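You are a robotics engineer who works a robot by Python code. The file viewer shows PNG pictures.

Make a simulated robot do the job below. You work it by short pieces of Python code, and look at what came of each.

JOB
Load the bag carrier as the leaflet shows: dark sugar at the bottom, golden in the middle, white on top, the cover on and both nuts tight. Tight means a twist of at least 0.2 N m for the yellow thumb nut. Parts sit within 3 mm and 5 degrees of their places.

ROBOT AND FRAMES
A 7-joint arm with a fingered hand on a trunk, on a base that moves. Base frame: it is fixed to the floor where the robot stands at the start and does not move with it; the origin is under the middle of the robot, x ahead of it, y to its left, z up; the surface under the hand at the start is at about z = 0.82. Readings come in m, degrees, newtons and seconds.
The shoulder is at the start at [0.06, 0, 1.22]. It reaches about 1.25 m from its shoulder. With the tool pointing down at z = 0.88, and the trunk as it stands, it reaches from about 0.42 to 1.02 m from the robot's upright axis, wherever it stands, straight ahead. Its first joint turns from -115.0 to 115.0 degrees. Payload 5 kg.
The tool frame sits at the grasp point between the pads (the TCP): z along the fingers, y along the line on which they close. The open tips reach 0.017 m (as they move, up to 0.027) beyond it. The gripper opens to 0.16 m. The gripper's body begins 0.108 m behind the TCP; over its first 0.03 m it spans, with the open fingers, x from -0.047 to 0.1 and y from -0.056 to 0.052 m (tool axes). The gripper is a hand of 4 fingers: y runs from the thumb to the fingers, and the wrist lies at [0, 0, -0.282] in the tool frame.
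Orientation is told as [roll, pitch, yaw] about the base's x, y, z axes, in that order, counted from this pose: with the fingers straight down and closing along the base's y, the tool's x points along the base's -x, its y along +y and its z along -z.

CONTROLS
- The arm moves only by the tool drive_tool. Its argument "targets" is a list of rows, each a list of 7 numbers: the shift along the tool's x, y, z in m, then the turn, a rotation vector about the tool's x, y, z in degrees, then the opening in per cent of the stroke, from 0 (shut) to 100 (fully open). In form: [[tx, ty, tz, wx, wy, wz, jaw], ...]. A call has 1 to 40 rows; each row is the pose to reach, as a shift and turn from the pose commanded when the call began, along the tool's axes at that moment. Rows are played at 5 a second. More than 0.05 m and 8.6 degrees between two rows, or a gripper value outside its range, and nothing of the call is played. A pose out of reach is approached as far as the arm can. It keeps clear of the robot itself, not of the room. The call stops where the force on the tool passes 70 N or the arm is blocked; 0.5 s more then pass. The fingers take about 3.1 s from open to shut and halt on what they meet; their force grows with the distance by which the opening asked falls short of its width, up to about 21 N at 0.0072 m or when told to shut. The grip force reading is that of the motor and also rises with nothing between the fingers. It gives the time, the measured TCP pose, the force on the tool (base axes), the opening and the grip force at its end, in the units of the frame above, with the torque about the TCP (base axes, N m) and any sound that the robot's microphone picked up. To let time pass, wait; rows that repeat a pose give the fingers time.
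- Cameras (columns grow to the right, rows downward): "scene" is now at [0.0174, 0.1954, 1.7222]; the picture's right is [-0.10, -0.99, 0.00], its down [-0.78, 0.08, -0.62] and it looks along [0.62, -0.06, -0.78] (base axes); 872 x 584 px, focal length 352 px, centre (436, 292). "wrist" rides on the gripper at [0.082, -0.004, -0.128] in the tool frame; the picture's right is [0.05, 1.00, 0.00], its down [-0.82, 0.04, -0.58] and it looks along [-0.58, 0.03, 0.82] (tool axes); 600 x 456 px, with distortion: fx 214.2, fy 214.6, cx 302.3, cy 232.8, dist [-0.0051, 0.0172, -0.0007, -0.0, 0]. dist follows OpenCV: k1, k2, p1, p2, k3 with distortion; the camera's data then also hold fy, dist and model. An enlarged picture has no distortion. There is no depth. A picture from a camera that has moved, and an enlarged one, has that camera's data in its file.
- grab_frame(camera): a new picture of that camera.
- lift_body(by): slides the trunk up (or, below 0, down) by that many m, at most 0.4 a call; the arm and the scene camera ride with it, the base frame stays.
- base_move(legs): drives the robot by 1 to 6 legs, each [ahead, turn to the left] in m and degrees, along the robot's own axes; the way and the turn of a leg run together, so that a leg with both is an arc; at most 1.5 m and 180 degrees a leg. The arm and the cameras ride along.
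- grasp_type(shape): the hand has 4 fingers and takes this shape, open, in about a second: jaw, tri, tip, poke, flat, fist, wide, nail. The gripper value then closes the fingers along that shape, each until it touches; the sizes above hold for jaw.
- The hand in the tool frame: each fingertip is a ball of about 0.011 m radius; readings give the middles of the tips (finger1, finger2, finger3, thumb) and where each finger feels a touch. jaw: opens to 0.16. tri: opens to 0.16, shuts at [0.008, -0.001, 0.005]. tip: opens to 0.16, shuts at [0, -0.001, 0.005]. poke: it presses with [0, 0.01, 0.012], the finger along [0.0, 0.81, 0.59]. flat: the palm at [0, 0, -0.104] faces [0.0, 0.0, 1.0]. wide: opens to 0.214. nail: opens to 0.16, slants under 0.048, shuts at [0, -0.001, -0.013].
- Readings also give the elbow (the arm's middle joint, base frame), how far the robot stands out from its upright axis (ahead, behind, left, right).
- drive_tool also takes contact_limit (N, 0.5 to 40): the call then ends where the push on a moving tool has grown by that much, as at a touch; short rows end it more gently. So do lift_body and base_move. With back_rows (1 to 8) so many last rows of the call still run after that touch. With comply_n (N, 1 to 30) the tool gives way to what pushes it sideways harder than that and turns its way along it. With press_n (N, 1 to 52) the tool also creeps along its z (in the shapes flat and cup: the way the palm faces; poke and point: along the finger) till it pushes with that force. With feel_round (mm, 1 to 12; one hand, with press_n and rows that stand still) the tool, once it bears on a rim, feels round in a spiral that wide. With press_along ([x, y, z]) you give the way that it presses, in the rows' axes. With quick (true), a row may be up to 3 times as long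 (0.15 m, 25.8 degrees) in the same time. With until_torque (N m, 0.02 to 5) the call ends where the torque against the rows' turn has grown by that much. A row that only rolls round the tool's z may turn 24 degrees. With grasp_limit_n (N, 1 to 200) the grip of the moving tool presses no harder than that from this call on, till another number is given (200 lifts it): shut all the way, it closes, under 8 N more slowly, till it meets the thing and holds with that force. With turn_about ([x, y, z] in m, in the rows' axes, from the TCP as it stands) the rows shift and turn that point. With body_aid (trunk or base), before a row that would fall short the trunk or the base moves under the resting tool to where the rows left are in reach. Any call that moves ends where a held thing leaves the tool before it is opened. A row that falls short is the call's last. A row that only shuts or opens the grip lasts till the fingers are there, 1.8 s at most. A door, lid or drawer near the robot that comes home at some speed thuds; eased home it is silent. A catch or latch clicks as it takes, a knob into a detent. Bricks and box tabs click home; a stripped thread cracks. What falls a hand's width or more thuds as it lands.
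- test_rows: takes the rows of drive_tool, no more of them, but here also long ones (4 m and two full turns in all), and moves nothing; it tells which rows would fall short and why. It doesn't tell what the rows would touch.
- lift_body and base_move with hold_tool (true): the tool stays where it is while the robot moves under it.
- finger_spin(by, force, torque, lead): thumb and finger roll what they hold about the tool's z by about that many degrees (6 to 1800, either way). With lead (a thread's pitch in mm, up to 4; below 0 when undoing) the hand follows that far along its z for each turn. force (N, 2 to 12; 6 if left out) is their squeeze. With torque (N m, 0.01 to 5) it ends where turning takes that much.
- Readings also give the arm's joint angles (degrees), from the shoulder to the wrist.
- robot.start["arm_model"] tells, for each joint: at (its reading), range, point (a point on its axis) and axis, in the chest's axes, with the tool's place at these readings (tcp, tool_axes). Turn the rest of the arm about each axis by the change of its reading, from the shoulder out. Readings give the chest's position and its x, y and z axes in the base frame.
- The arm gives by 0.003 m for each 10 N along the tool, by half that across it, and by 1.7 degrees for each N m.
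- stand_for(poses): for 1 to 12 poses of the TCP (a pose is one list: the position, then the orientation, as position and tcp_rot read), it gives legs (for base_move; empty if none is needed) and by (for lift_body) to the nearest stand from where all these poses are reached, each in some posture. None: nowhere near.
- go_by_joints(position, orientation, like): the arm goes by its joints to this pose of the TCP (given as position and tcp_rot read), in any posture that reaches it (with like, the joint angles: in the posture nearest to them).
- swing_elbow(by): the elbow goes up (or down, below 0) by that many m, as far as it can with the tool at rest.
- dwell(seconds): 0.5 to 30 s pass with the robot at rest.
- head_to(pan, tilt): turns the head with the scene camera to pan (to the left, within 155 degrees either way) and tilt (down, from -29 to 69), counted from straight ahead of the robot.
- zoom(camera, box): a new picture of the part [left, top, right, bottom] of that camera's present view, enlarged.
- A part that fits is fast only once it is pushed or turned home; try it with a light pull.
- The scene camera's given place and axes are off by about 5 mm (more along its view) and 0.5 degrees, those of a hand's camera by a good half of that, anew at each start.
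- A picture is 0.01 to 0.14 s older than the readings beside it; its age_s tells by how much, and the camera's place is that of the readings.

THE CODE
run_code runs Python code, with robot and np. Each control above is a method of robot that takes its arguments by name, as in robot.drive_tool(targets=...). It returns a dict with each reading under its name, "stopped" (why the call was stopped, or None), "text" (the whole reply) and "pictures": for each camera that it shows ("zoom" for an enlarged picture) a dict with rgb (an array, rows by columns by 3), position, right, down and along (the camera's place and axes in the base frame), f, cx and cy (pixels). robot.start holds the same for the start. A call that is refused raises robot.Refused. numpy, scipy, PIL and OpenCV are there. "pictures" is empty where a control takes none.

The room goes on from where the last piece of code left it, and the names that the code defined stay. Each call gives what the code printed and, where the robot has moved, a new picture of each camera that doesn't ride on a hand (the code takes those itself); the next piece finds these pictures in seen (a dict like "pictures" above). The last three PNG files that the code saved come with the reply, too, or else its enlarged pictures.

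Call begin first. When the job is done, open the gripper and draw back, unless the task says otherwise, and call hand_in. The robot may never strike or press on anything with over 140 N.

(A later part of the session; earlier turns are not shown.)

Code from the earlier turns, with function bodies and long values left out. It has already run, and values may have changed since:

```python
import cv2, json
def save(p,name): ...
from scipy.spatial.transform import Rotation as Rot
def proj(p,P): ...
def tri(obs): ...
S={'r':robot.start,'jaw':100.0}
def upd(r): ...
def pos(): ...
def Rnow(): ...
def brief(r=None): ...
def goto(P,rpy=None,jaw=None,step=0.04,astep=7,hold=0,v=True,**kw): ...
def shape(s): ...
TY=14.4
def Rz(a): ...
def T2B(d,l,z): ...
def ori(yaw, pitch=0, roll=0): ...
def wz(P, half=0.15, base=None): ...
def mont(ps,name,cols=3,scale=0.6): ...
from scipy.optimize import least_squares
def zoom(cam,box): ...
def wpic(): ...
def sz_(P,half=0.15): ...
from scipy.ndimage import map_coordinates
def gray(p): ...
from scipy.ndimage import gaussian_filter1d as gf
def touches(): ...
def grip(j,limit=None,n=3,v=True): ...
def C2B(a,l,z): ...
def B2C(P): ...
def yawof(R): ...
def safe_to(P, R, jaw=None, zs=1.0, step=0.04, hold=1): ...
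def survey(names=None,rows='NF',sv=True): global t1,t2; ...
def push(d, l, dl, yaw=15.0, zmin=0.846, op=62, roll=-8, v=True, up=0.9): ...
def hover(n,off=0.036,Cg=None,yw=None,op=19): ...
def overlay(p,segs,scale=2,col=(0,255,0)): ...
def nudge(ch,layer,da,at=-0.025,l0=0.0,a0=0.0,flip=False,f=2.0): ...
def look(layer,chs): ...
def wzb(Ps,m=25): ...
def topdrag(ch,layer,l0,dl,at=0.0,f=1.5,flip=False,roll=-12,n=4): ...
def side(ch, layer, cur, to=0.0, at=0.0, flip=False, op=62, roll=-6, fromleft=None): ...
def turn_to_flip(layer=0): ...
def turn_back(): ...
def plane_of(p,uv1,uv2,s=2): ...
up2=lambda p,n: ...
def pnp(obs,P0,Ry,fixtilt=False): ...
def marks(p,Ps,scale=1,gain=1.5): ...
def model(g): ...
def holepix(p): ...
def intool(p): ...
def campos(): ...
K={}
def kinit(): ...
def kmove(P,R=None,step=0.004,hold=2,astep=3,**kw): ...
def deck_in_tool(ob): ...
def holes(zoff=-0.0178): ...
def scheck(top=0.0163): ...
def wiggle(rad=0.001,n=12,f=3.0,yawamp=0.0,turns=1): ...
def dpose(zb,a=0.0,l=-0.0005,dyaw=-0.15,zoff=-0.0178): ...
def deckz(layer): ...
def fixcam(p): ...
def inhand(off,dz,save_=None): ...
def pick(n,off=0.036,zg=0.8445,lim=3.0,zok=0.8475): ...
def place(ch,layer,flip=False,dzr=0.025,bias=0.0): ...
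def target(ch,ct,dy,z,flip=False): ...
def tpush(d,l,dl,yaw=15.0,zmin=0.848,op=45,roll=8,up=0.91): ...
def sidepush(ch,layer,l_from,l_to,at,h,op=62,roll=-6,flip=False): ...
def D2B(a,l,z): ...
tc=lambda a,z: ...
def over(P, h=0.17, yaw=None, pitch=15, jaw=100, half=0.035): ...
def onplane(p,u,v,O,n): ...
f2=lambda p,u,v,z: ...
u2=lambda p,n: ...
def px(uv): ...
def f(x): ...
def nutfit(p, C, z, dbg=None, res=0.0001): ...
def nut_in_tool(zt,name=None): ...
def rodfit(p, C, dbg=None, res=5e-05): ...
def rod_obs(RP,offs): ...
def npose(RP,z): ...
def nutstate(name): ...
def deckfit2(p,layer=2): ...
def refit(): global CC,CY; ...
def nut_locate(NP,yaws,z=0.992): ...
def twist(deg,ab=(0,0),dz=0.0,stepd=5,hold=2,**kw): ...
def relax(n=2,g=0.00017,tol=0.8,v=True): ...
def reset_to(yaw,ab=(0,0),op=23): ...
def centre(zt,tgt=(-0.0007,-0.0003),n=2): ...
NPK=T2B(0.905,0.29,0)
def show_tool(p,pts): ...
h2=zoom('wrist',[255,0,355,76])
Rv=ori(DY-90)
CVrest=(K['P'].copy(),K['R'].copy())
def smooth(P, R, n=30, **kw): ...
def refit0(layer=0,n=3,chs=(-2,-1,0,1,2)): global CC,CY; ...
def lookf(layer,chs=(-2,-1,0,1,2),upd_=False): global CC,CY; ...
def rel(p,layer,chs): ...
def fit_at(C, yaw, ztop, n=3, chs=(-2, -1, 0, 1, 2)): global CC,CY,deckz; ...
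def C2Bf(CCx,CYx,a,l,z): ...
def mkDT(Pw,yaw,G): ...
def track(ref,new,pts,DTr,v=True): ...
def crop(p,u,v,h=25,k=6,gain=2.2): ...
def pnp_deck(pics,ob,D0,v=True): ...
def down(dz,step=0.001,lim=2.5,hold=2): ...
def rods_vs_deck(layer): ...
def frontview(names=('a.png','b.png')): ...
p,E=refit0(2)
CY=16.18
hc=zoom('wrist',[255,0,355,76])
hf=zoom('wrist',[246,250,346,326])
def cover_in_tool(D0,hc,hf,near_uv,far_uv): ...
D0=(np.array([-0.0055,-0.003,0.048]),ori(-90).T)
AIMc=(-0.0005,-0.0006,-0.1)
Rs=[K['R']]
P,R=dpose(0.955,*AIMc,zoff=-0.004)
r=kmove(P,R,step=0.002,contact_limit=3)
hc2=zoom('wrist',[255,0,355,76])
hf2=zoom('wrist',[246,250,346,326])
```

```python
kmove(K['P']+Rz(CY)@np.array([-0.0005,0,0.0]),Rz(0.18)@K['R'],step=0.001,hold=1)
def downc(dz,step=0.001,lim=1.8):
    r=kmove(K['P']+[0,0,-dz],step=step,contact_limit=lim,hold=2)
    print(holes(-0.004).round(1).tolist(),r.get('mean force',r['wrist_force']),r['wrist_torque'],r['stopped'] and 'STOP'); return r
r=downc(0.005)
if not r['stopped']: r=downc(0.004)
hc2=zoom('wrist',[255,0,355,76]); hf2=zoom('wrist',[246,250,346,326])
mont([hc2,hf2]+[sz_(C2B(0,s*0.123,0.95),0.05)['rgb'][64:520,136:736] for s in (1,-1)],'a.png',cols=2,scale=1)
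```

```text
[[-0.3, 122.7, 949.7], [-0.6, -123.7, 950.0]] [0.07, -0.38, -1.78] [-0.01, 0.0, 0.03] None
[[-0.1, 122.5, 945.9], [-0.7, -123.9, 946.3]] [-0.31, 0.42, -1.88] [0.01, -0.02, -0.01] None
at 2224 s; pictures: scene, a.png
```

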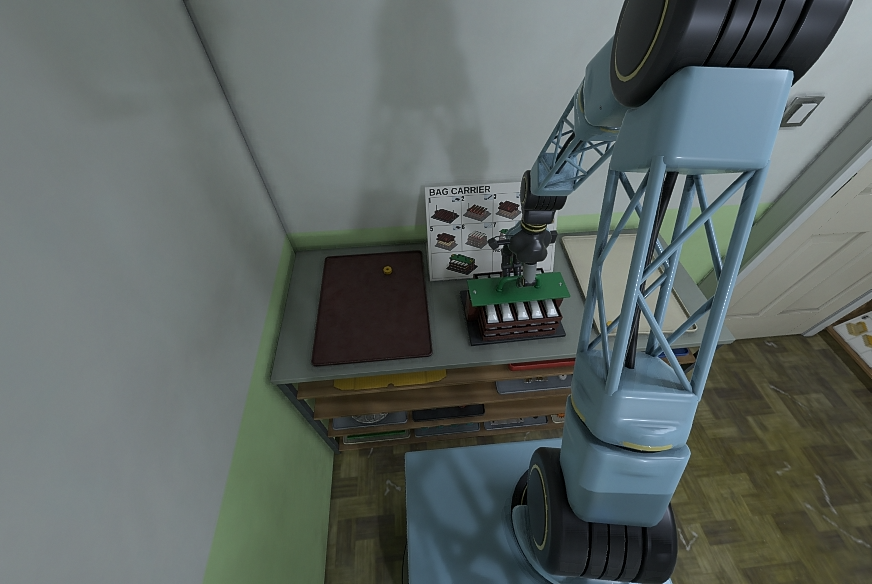

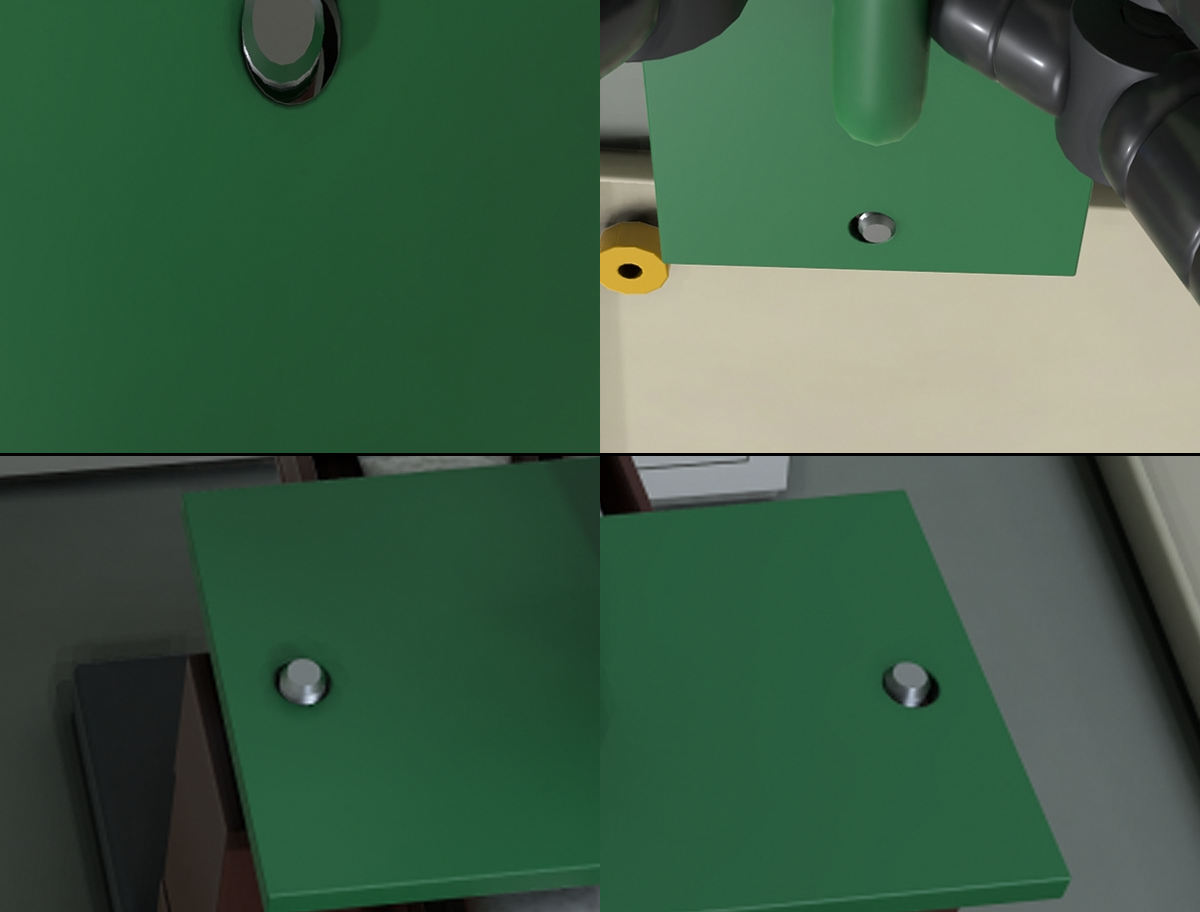

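```python
kmove(K['P']+Rz(CY)@np.array([0.0001,0.0004,0.0]),Rz(0.4)@K['R'],step=0.001,hold=1)
r=downc(0.006)
if not r['stopped']: r=downc(0.006,0.0006,lim=2.5)
r=upd(robot.dwell(seconds=0.6)); print(r['mean force'])
hc2=zoom('wrist',[255,0,355,76]); hf2=zoom('wrist',[246,250,346,326])
mont([hc2,hf2]+[sz_(C2B(0,s*0.123,0.95),0.05)['rgb'][64:520,136:736] for s in (1,-1)],'a.png',cols=2,scale=1)
```

```text
[[-0.9, 122.5, 940.1], [0.7, -123.8, 940.5]] [0.13, -0.08, -1.54] [0.01, -0.01, -0.02] None
[[-1.4, 122.4, 938.0], [0.3, -124.0, 938.0]] [-0.2, -0.5, 0.4] [0.08, 0.03, 0.02] STOP
[0.34, 0.25, -1.31]
at 2229 s; pictures: scene, a.png
```

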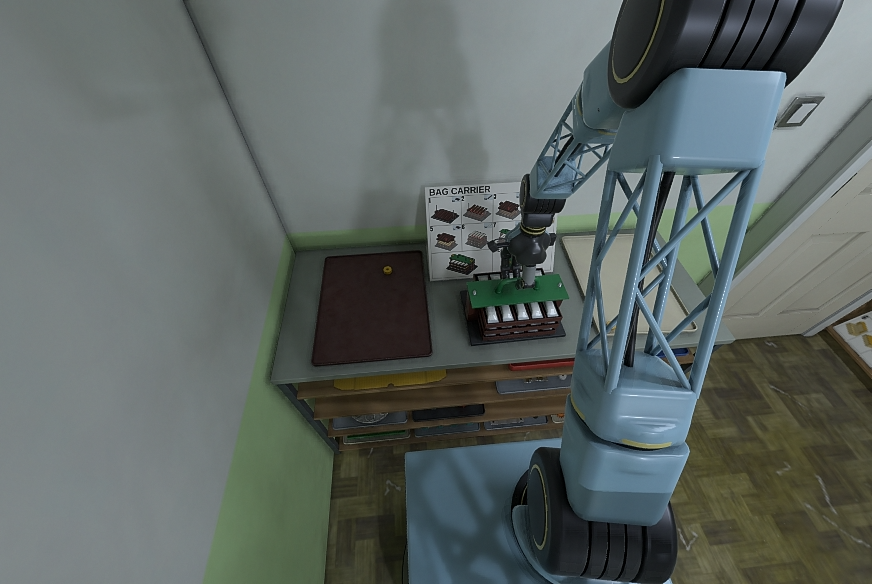

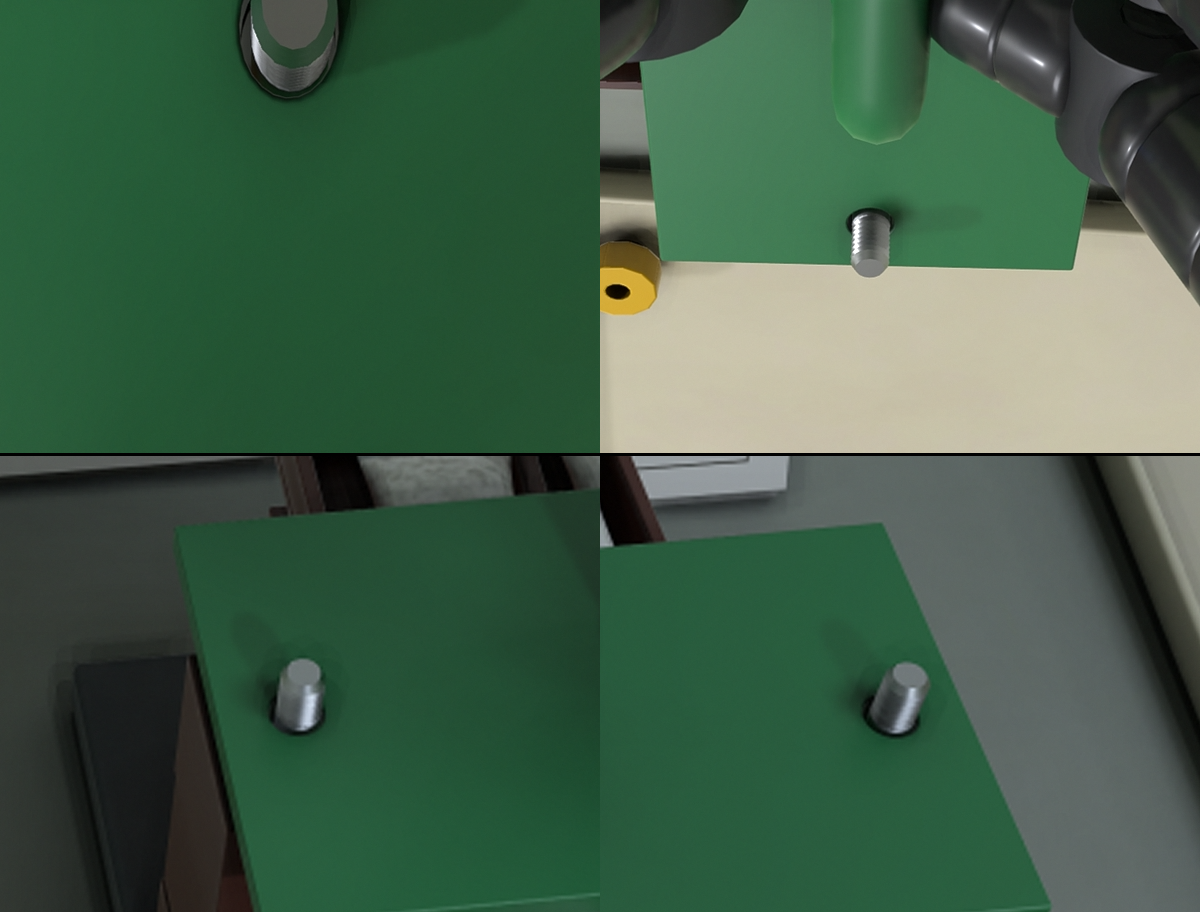

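```python
r=kmove(K['P']+[0,0,-0.0008],step=0.0004); print(r['mean force'],holes(-0.004).round(1).tolist())
grip(22,n=3,v=False)
goto(pos()+[0,0,0.03],step=0.008,v=False); goto([*pos()[:2],1.08],step=0.03,v=False)
save(sz_(C2B(0,0,0.94),0.17),'a.png')
goto(T2B(0.78,0.2,1.08),ori(TY-40),v=False)
shape('tip')
Rn=ori(TY-15); NP=np.r_[NPK[:2],0.8395]
goto([*NP[:2],0.93],Rn,jaw=23,step=0.035,hold=3,v=False)
while S['r']['grip_width']>0.04: goto(pos(),hold=2,v=False)
goto([*NP[:2],0.875],Rn,step=0.02,hold=1,v=False); kinit(); kmove([*NP[:2],0.868],Rn)
p=fixcam(wz(NP,0.04)); dbg=[]; c,dia,q=nutfit(p,NP,0.8395,dbg); print((c-NP)*1000,dia,q)
mont([p,dbg[0]],'b.png',cols=2,scale=1)
```

```text
[-0.19, -0.13, -0.08] [[-1.2, 122.3, 937.4], [0.1, -124.1, 937.7]]
[ 0.9189 -0.5544  0.    ] 0.008468855626635172 0.8316529393196106
at 2242 s; pictures: scene, a.png, b.png
```

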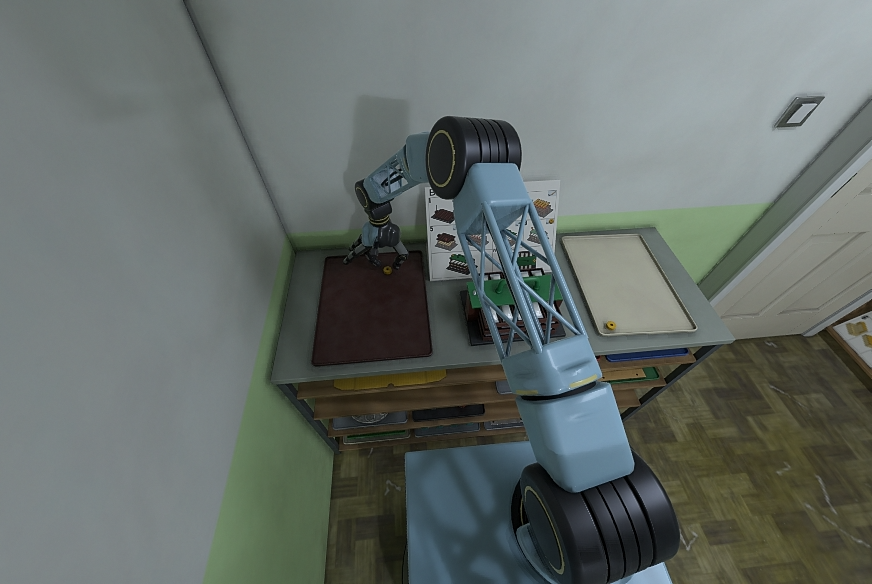

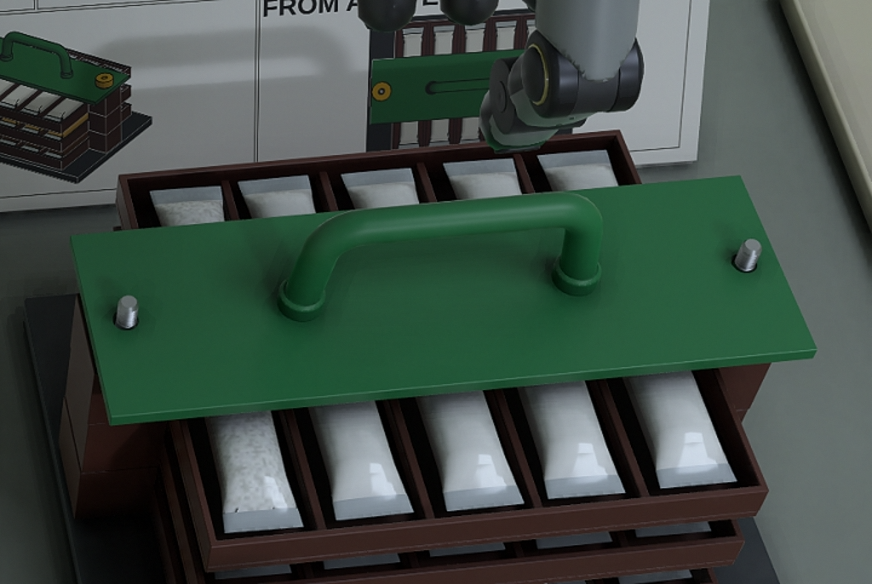

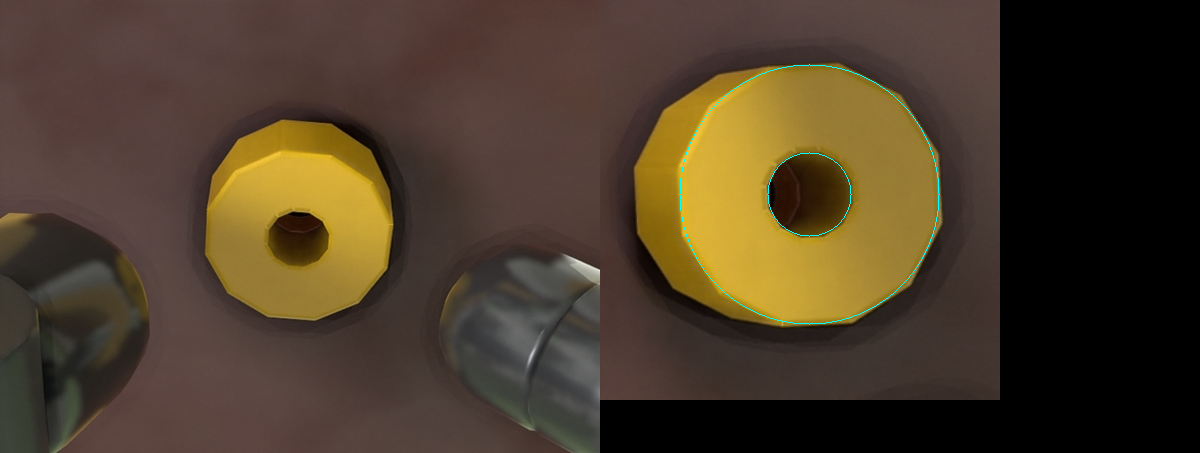

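```python
NP=c.copy()
def pick_nut(NP,Rn,z=0.8432):
    r=kmove([*NP[:2],0.850],Rn,step=0.004,contact_limit=2.5)
    c=nut_in_tool(K['P'][2]-NP[2]); 
    r=kmove(K['P']+K['R']@np.array([c[0],c[1]+0.0003,0])*[1,1,0],step=0.002,hold=1)
    r=kmove([*K['P'][:2],z],step=0.001,contact_limit=1.6); brief(r); print(K['P'])
    r=grip(0,6,n=3); kinit(); zt=K['P'][2]-NP[2]
    c=nut_in_tool(zt)
    r=goto(pos()+[0,0,0.012],step=0.003,hold=1); c=nut_in_tool(zt,'a.png'); return c
NT=pick_nut(NP,Rn)
```

```text
nut in tool [ 0.5715  0.3917 10.7333] bore 8.54 q 0.84
t 2245.9 pos [0.804, 0.5057, 0.8442] rot [0.0, -0.5, -0.2] F [-0.3, 0.1, -0.9] T [0.02, 0.01, -0.01] w 0.0367 ff 0.1 stop None
    {'mean force': [0.13, 0.13, -0.5], "joints allow a turn about the tool's z of": [260.0, -150.0]}
[0.8047 0.5057 0.8436]
t 2247.8 pos [0.804, 0.5057, 0.8442] rot [0.0, -0.5, -0.2] F [-0.2, -0.9, -0.6] T [-0.01, -0.02, 0.01] w 0.0231 ff 6.1 stop None
    {'mean force': [-0.01, -0.13, 0.28], 'touch': [None, [-0.0003, 0.012, 0.0063], None, [-0.0008, -0.0141, 0.0041]], "joints allow a turn about the tool's z of": [260.0, -150.0]}
    tips [[0.0301, 0.1037, -0.0003], [-0.0001, 0.0209, 0.0066], [-0.0299, 0.1041, 0.0006], [-0.0007, -0.0238, 0.0038]]
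nut in tool [-1.4026 -0.4323  4.8176] bore 8.53 q 0.80
t 2249.2 pos [0.8051, 0.5053, 0.8562] rot [0.0, -0.5, -0.2] F [-0.1, 0.2, 0.3] T [0.0, 0.02, 0.02] w 0.0231 ff 6.0 stop None
    {'touch': [None, [-0.0001, 0.012, 0.0062], None, [-0.0008, -0.0141, 0.0044]], "joints allow a turn about the tool's z of": [260.0, -150.0]}
nut in tool [-1.4014 -0.4221  4.8176] bore 8.52 q 0.80
at 2249 s; pictures: scene, a.png
```

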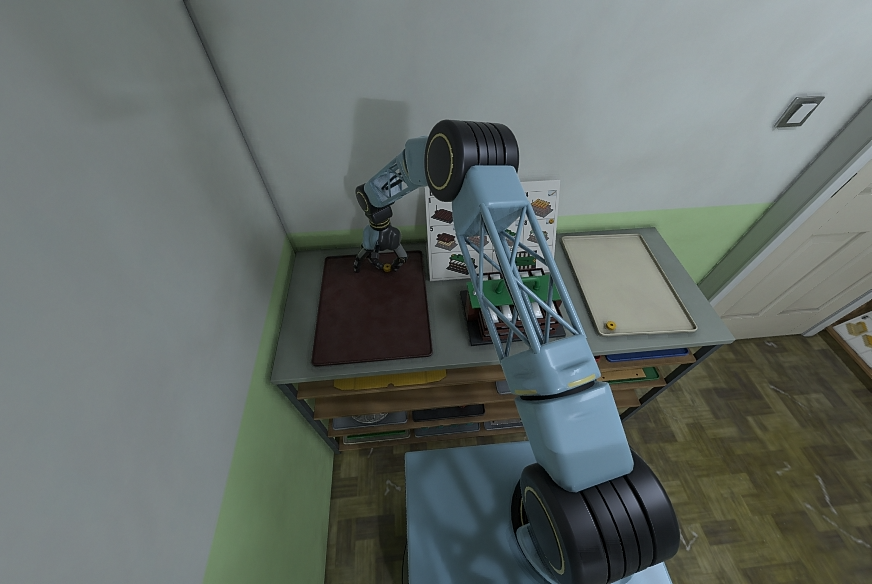

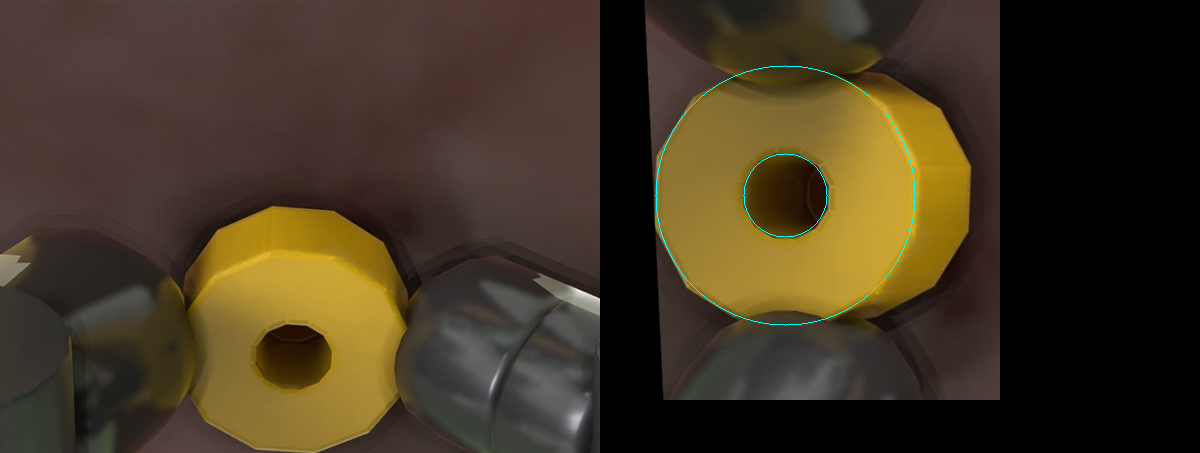

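```python
goto([*pos()[:2],1.03],step=0.025,v=False)
Rr=ori(CY-22); RP=C2B(0,0.1232,0.952)
goto(T2B(0.75,0.2,1.03),Rr,step=0.03,v=False)
goto(np.r_[RP[:2],1.0]+Rr[:,0]*-0.03,Rr,step=0.025,hold=2,v=False); kinit()
def rod_tri(RP,offs):
    obs=[];dbg=[]
    for dx,z in offs:
        P=np.array([RP[0],RP[1],z])+Rr[:,0]*dx; kmove(P+[0,0,0.002],Rr if not obs else None,step=0.012,hold=1); kmove(P,step=0.004)
        p=fixcam(wz(RP,0.03)); e=rodfit(p,RP,dbg); obs.append((p,*proj(p,e)[0])); print('rod',B2C(e)*1000)
    X,e=tri(obs); print('tri',B2C(X)*1000,e); return X,dbg
X,dbg=rod_tri(RP,[(-0.06,0.985),(-0.04,0.98),(-0.022,0.978),(-0.008,0.99),(0.0,1.0)])
mont(dbg,'a.png',cols=5,scale=0.8)
```

```text
rod [  0.4879 123.2667 952.    ]
rod [  0.6785 122.8469 952.    ]
rod [  0.5902 123.0808 952.    ]
rod [  0.7482 123.087  952.    ]
rod [  0.57   123.1908 952.    ]
tri [  0.5061 123.1299 952.3416] [0.0001, 0.0003, 0.0001, 0.0001, 0.0001]
at 2263 s; pictures: scene, a.png
```

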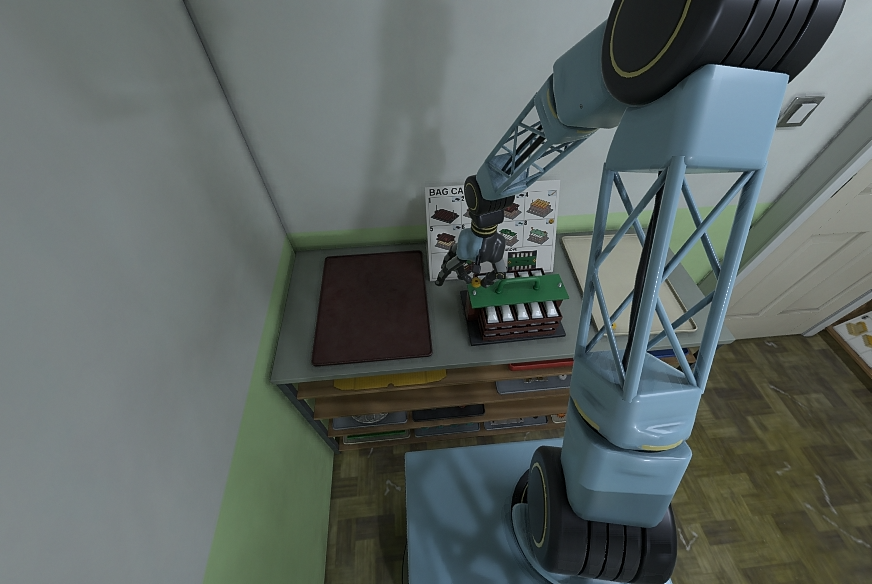

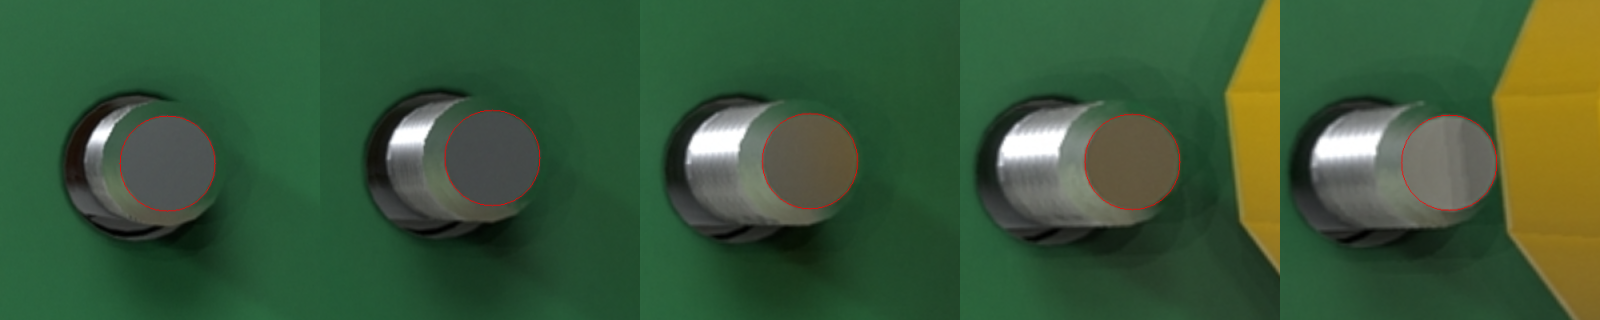

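```python
RPL=X.copy(); NT=nut_in_tool(0.004)
kmove(npose(RPL,0.980),step=0.006); r=kmove(npose(RPL,0.975),step=0.003)
r=kmove(npose(RPL,0.962),step=0.0007,contact_limit=1.5); brief(r); print(B2C(K['P'])*1000)
RPc=RPL; c=nutstate('a.png')
```

```text
nut in tool [-0.8893 -0.0945  4.    ] bore 8.54 q 0.81
t 2268.8 pos [0.6684, 0.2089, 0.9654] rot [0.1, -0.1, -5.6] F [0.4, -1.5, -1.5] T [0.03, 0.01, -0.02] w 0.0221 ff 5.9 stop stopped in row 13: the force on the tool changed by as much as was asked; the commanded pose now lies on the row's line, as far along as the tool got
    {'touch': [None, [0.0001, 0.0119, 0.0061], None, [-0.0001, -0.0131, 0.0046]], "joints allow a turn about the tool's z of": [290.0, -160.0], 'stopped in row 13': "the force on the tool changed by as much as was asked; the commanded pose now lies on the row's line, as far along as the tool got"}
[ -0.37   124.4365 965.5981]
nut in tool [-0.9226 -0.5541  4.    ] bore 8.51 q 0.82 TCP [ -0.37   124.4365 965.5981]
at 2269 s; pictures: scene, a.png
```

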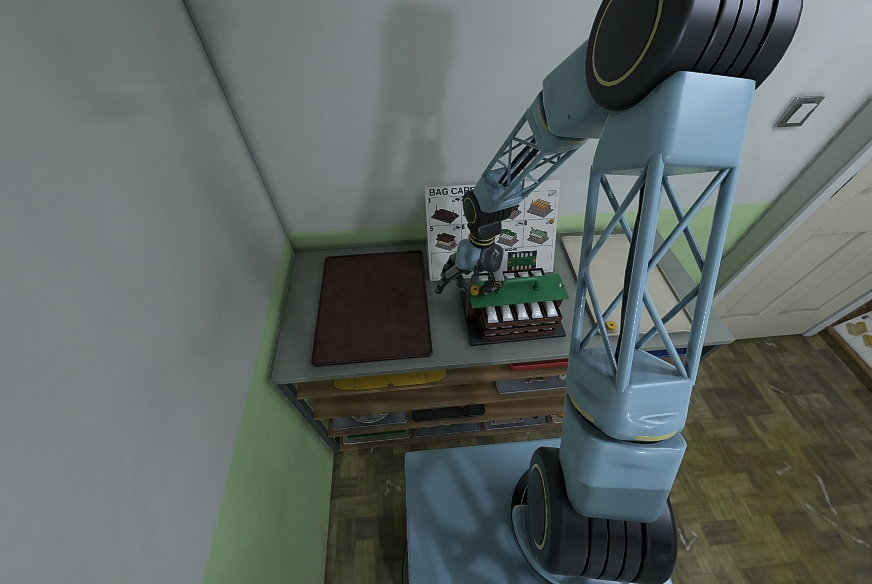

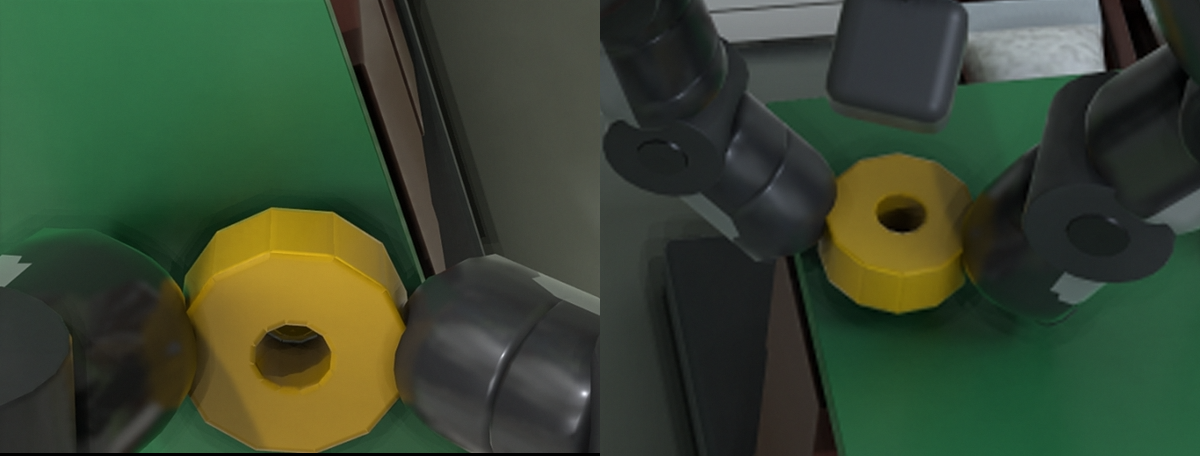

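```python
def trim(F,fz=0.8,g=0.00017,gz=0.00025,tol=0.9):
    F=np.array(F); d=np.array([F[0]*g,F[1]*g,(F[2]-fz)*gz]); 
    if np.hypot(F[0],F[1])<tol: d[:2]=0
    if abs(F[2]-fz)<0.7: d[2]=0
    return Rnow().T@np.clip(d,-0.0008,0.0008)
def stroke(deg=116,n=4,ab=(-0.0005,-0.0003),lead=0.002,fz=0.8,tq=0.07,stepd=5,v=True):
    r=upd(robot.dwell(seconds=0.5)); F=r['mean force']; y0=yawof(Rnow()); out=[]
    for k in range(n):
        d=trim(F,fz); dg=deg/n; m=int(np.ceil(abs(dg)/stepd)); d[2]+=lead*dg/360
        rows=[[*map(float,d*min(1,j/m)),0,0,float(dg*j/m),float(S['jaw'])] for j in range(1,m+1)]; rows+=[rows[-1]]*3
        r=upd(robot.drive_tool(targets=rows,turn_about=[float(ab[0]),float(ab[1]),0.0],until_torque=tq))
        F=r.get('mean force',r['wrist_force']); tips=np.array(r['fingertips'])
        if v: print(' yaw %.1f'%(yawof(Rnow())-CY),'P',(B2C(pos())*1000).round(1),'F',F,'Tz',r['wrist_torque'][2],'w',r['grip_width'],'tips x',tips[1,0],tips[3,0],'STOP '+r['stopped'][:60] if r['stopped'] else '',{k_:v_ for k_,v_ in r.items() if 'sound' in k_ or 'heard' in k_} or '')
        if r['stopped'] or np.hypot(F[0],F[1])>5: return r,True
    return r,False
relax(2)
for i in range(4):
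    r=upd(robot.drive_tool(targets=[[0,0,0.0005,0,0,0,0.0]]*4)); print(r['mean force'],r['position'][2])
    if r['mean force'][2]>1.0: break
r,st=stroke(fz=1.5); c=nutstate('a.png')
```

```text
F [ 0.49 -1.12 -0.96]
  F [-0.4   1.52 -1.63]
[-0.31, 1.11, -0.9] 0.9654
[-0.57, 0.3, -0.3] 0.9654
[-0.49, -0.13, 1.91] 0.9649
 yaw -50.8 P [  1.7 124.4 964.8] F [-0.13, -0.42, 1.14] Tz 0.03 w 0.0226 tips x -0.0001 -0.0007  
 yaw -79.9 P [  1.8 124.3 964.7] F [0.53, -1.28, 1.21] Tz 0.03 w 0.0226 tips x -0.0001 -0.0007  
 yaw -108.7 P [  1.9 124.2 964.7] F [0.17, -2.5, 0.36] Tz 0.02 w 0.0226 tips x -0.0001 -0.0007  
 yaw -137.9 P [  0.8 123.1 965.5] F [-2.57, -0.46, 2.77] Tz 0.02 w 0.0226 tips x 0.0002 -0.0007  
nut in tool [-2.0947 -0.8075  4.    ] bore 8.61 q 0.91 TCP [ -0.37   124.4365 965.5981]
at 2282 s; pictures: scene, a.png
```

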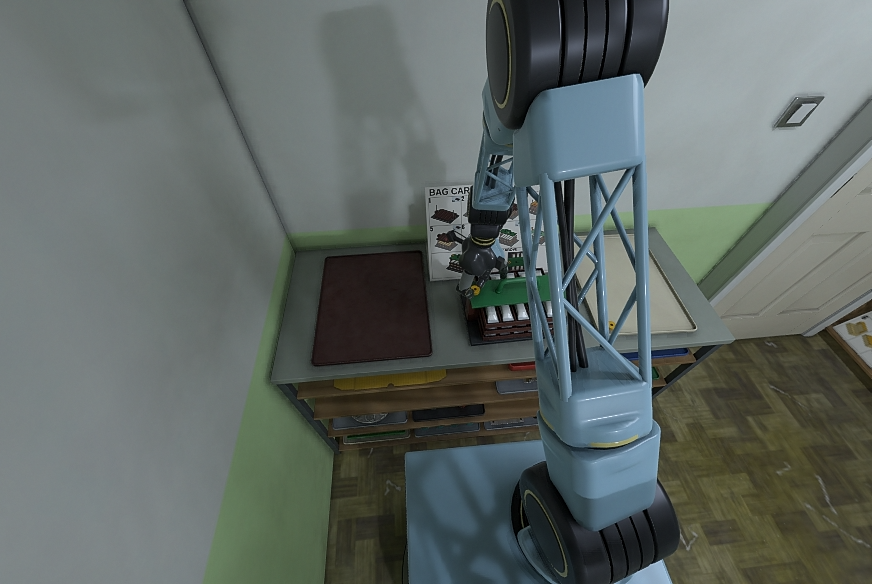

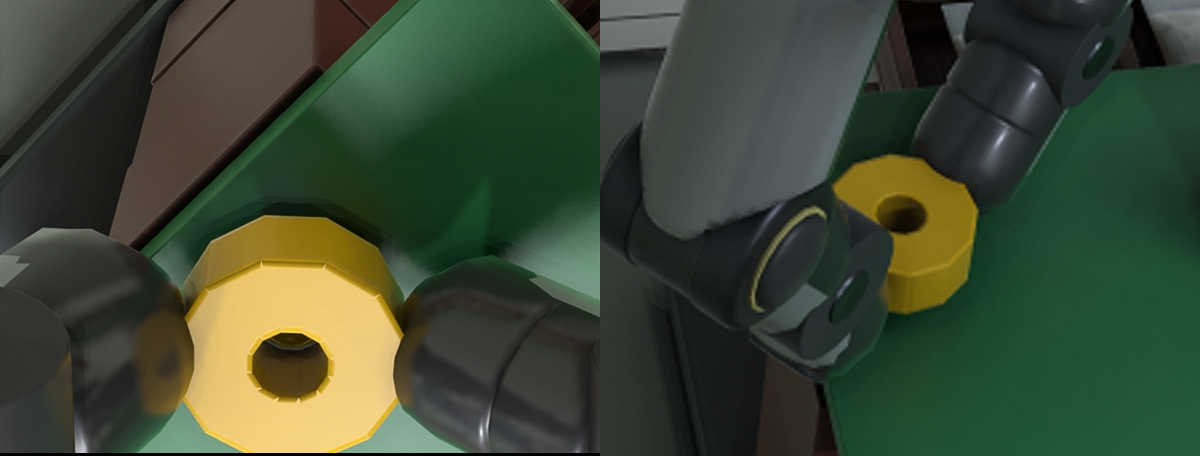

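```python
def regrip(yaw,z,zt,ab=(-0.0005,-0.0003),f=6,tgt=(-0.0004,-0.0003),RPx=None):
    reset_to(yaw,ab); kinit()
    r=kmove(K['P']+[0,0,0.0005],hold=1); r=kmove([*K['P'][:2],z],step=0.001,contact_limit=1.6,hold=1)
    if r['stopped']: print('touch',K['P'][2],r.get('touch')); kmove(K['P']+[0,0,0.0008],hold=1)
    c=nut_in_tool(zt); d=np.clip(c[:2]-np.array(tgt),-0.002,0.002)
    if np.linalg.norm(d)>0.0004: kmove(K['P']+K['R']@np.array([d[0],d[1],0]),step=0.002,hold=1); c=nut_in_tool(zt)
    print('  TCP',(B2C(K['P'])*1000).round(1)); sv=sz_(RPx if RPx is not None else RPc,0.04)
    r=grip(0,f,n=3,v=False); print('  w',r['grip_width'],r.get('touch'),r['mean force']); return sv
svs=[]
for i,(z,zt) in enumerate(((0.9625,0.0015),(0.9620,0.0015))):
    svs.append(regrip(CY-22,z,zt)); r,st=stroke(fz=0.8)
    if st: break
c=nutstate('a.png'); mont(svs,'b.png',cols=2,scale=0.8)
```

```text
t 2287.4 yaw-CY -21.5 P [ -0.7569 123.0613 965.2   ] F [-0.4, -0.2, -0.7] T [-0.01, 0.03, -0.02] w 0.0364 ff 0.1  
nut in tool [-2.4083 -0.5378  1.5   ] bore 8.59 q 0.91
nut in tool [0.8672 0.0356 1.5   ] bore 8.58 q 0.91
  TCP [  1.7 122.9 962.4]
  w 0.0219 [None, [0.0, 0.0135, 0.0067], None, [0.0011, -0.0132, 0.0037]] [0.14, 0.0, 0.04]
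 yaw -50.9 P [  1.5 121.5 963.3] F [-2.07, -1.9, 0.03] Tz 0.02 w 0.0224 tips x 0.0 -0.0002  
 yaw -80.3 P [  0.9 121.1 963.1] F [-1.82, -2.59, 0.13] Tz 0.01 w 0.0223 tips x 0.0 -0.0002  
 yaw -109.0 P [  0.3 120.8 963. ] F [-3.33, -3.13, 0.24] Tz 0.05 w 0.0223 tips x 0.0001 0.0003  
 yaw -138.1 P [ -2.2 121.1 961.9] F [-3.43, -1.58, 0.43] Tz 0.05 w 0.0221 tips x 0.0001 0.0003  
t 2305.6 yaw-CY -21.8 P [ -1.6581 121.032  961.7   ] F [0.4, 0.2, -0.1] T [-0.02, 0.01, 0.04] w 0.0358 ff 0.0  
nut in tool [-0.4836  1.8795  1.5   ] bore 8.58 q 0.92
nut in tool [-0.1646  0.3059  1.5   ] bore 8.50 q 0.91
  TCP [  1.1 123.  961.9]
  w 0.0234 [None, [0.0003, 0.0144, 0.0061], None, [0.0015, -0.0133, 0.0038]] [0.11, -0.03, 0.06]
 yaw -50.8 P [  1.  123.1 961.1] F [-0.12, -0.91, 0.05] Tz 0.02 w 0.0235 tips x 0.0001 0.0002  
 yaw -80.1 P [  0.6 122.1 961.5] F [-2.14, -1.4, 0.47] Tz 0.02 w 0.0233 tips x 0.0001 0.0002  
 yaw -109.2 P [  0.6 122.8 962.8] F [-0.72, -3.13, 0.24] Tz 0.04 w 0.0233 tips x 0.0001 0.0002  
 yaw -137.9 P [  0.5 122.7 962.3] F [-3.4, -2.31, 0.62] Tz 0.0 w 0.0233 tips x 0.0001 0.0002  
nut in tool [-3.1963 -0.4547  4.    ] bore 8.79 q 0.91 TCP [  1.115  122.9844 961.9198]
at 2317 s; pictures: scene, a.png, b.png
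```

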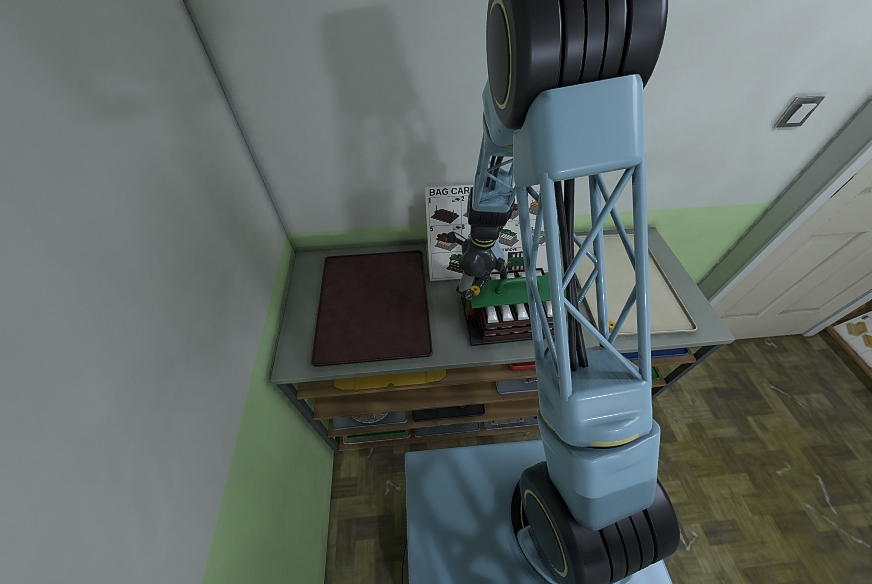

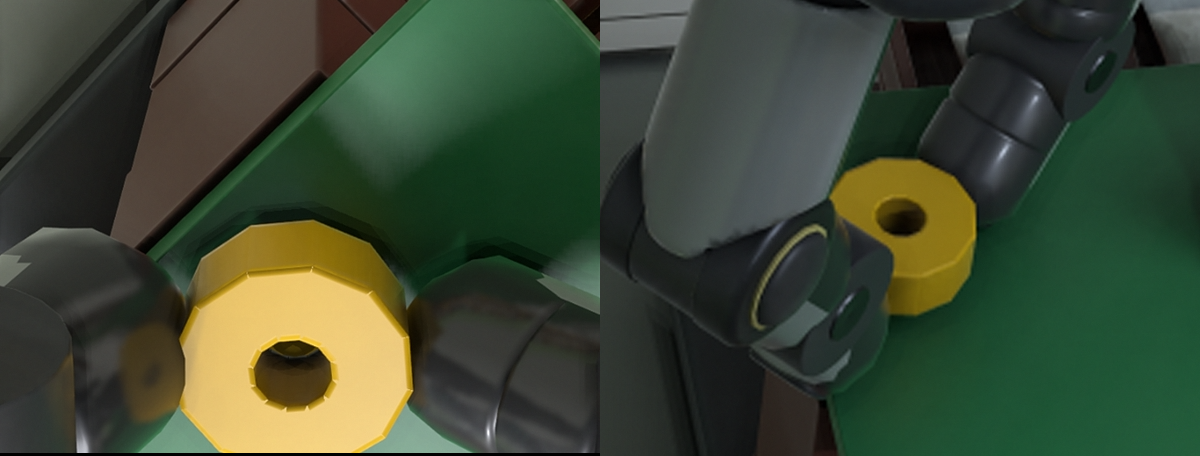

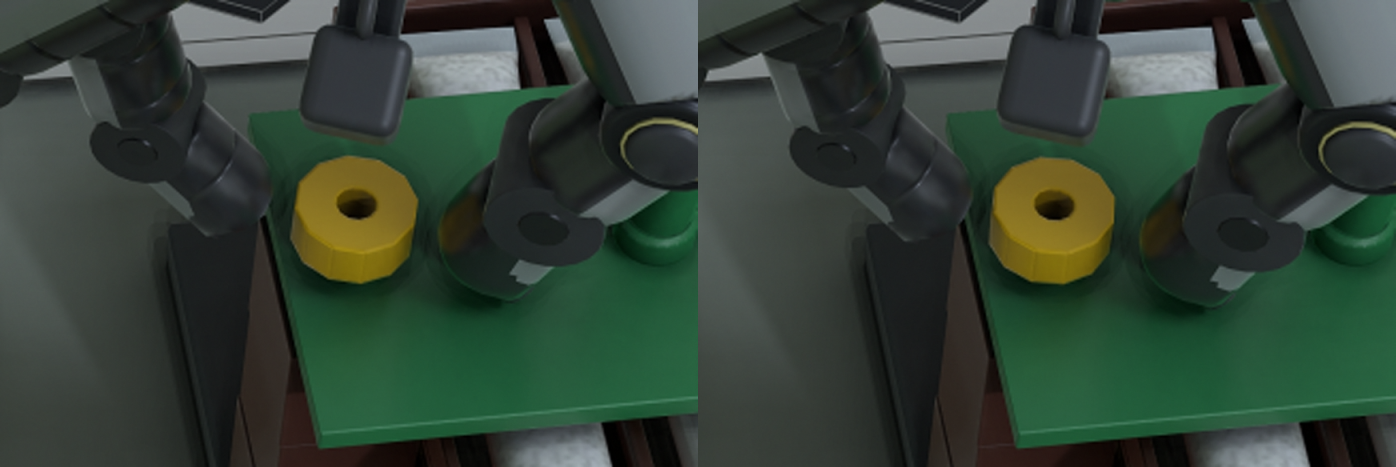

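```python
def nut_height(RPx,z0):
    p=fixcam(zoom('wrist',[255,165,345,233])); c,dia,q=nutfit(p,RPx,z0); d=c-p['position']; h=np.array([d[0],d[1]])
    t=((RPx[:2]-p['position'][:2])@h)/(h@h); X=p['position']+d*t; return X[2],(X[:2]-RPx[:2]),dia,q
def regrip2(yaw,RPx,ztop,zmin=0.9607,f=6,off=(0,0.0003)):
    reset_to(yaw,(0,-0.0003)); kinit(); z=max(zmin,ztop+0.0008)
    P=np.r_[RPx[:2],z]+K['R']@np.array([off[0],off[1],0])
    kmove(P+[0,0,0.001],step=0.002,hold=1); r=kmove(P,step=0.0005,contact_limit=1.8,hold=1)
    if r['stopped']: print('touch',K['P'][2],r.get('touch')); kmove(K['P']+[0,0,0.0008],hold=1)
    kmove(np.r_[P[:2],K['P'][2]],step=0.002,hold=1)
    h,e,dia,q=nut_height(RPx,ztop); print('  TCP',(B2C(K['P'])*1000).round(1),'nut top %.1f side %.1f q %.2f'%(h*1000,np.linalg.norm(e)*1000,q))
    r=grip(0,f,n=3,v=False); print('  w',r['grip_width'],r.get('touch'),r['mean force']); return h
ZT=0.9618; NS=3
for i in range(3):
    h=regrip2(CY-22,RPL,ZT); ZT=ZT+0.4*(h-ZT); r,st=stroke(fz=0.6,ab=(0,-0.0003),lead=0.0013); ZT-=0.0004; NS+=1
    if st: break
c=nutstate('a.png')
```

```text
t 2323.4 yaw-CY -22.1 P [  0.7548 123.2474 961.5   ] F [-1.1, -0.6, -0.6] T [0.06, -0.01, 0.0] w 0.0356 ff 0.1  
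  TCP [  0.4 123.3 962.2] nut top 960.3 side 0.1 q 0.91
  w 0.0233 [None, [0.0011, 0.0131, 0.0064], None, [0.002, -0.0141, 0.0038]] [0.38, 0.25, 0.15]
 yaw -51.3 P [  0.2 122.3 961.3] F [0.2, -2.53, 0.39] Tz 0.06 w 0.0235 tips x -0.0007 0.0006  
 yaw -80.1 P [  0.9 122.1 962.1] F [-0.54, -1.81, -0.16] Tz 0.05 w 0.023 tips x -0.0007 0.0006  
 yaw -109.0 P [  0.5 121.6 961.8] F [-0.9, -1.95, 0.11] Tz 0.06 w 0.023 tips x -0.0007 0.0006  
 yaw -138.3 P [  0.2 121.7 961.3] F [-3.97, -2.2, 0.2] Tz 0.02 w 0.0231 tips x 0.0 0.0006  
t 2342.0 yaw-CY -22.1 P [  1.0554 122.8478 961.8   ] F [0.0, 0.3, -1.0] T [-0.03, 0.0, 0.0] w 0.0363 ff 0.1  
  TCP [  0.4 123.5 961.9] nut top 961.5 side 0.2 q 0.91
  w 0.0223 [None, [0.0015, 0.013, 0.0061], None, [-0.0002, -0.0135, 0.0033]] [0.01, -0.79, 0.24]
 yaw -50.9 P [  0.2 124.  961.8] F [-0.53, -0.5, 0.38] Tz 0.01 w 0.0221 tips x -0.0002 -0.0001  
 yaw -80.2 P [  0.6 123.8 962. ] F [-2.72, -0.39, 0.19] Tz 0.05 w 0.022 tips x -0.0002 -0.0001  
 yaw -109.2 P [  0.3 123.7 961.7] F [-0.74, -0.48, 0.18] Tz 0.01 w 0.022 tips x -0.0002 -0.0001  
 yaw -138.1 P [  0.2 123.7 961.6] F [-1.31, -0.65, -0.38] Tz 0.03 w 0.022 tips x -0.0002 -0.0001  
t 2359.3 yaw-CY -21.9 P [  0.2438 122.5627 961.2   ] F [-0.5, 0.7, 0.1] T [0.0, -0.03, 0.01] w 0.0357 ff 0.1  
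  TCP [  0.8 123.5 961.5] nut top 959.7 side 0.2 q 0.91
  w 0.0212 [None, [0.0005, 0.0113, 0.0061], None, [0.0012, -0.0134, 0.0039]] [0.02, -0.48, 0.1]
 yaw -50.9 P [ -0.1 122.4 961.5] F [0.17, -0.59, 0.28] Tz 0.04 w 0.0204 tips x 0.0 0.0002  
 yaw -79.9 P [ -0.5 122.2 961.4] F [0.14, -1.38, 0.51] Tz 0.01 w 0.0203 tips x 0.0008 0.0002  
 yaw -109.1 P [  0.2 121.6 962.1] F [-2.8, -1.65, 0.67] Tz 0.01 w 0.0203 tips x -0.0002 0.0  
 yaw -137.9 P [ -2.3 122.6 961.8] F [-0.87, -0.81, 0.44] Tz 0.0 w 0.0203 tips x -0.0002 0.0004  
nut in tool [-1.7243 -0.6074  4.    ] bore 8.70 q 0.92 TCP [  0.7868 123.5259 961.5138]
at 2371 s; pictures: scene, a.png
```

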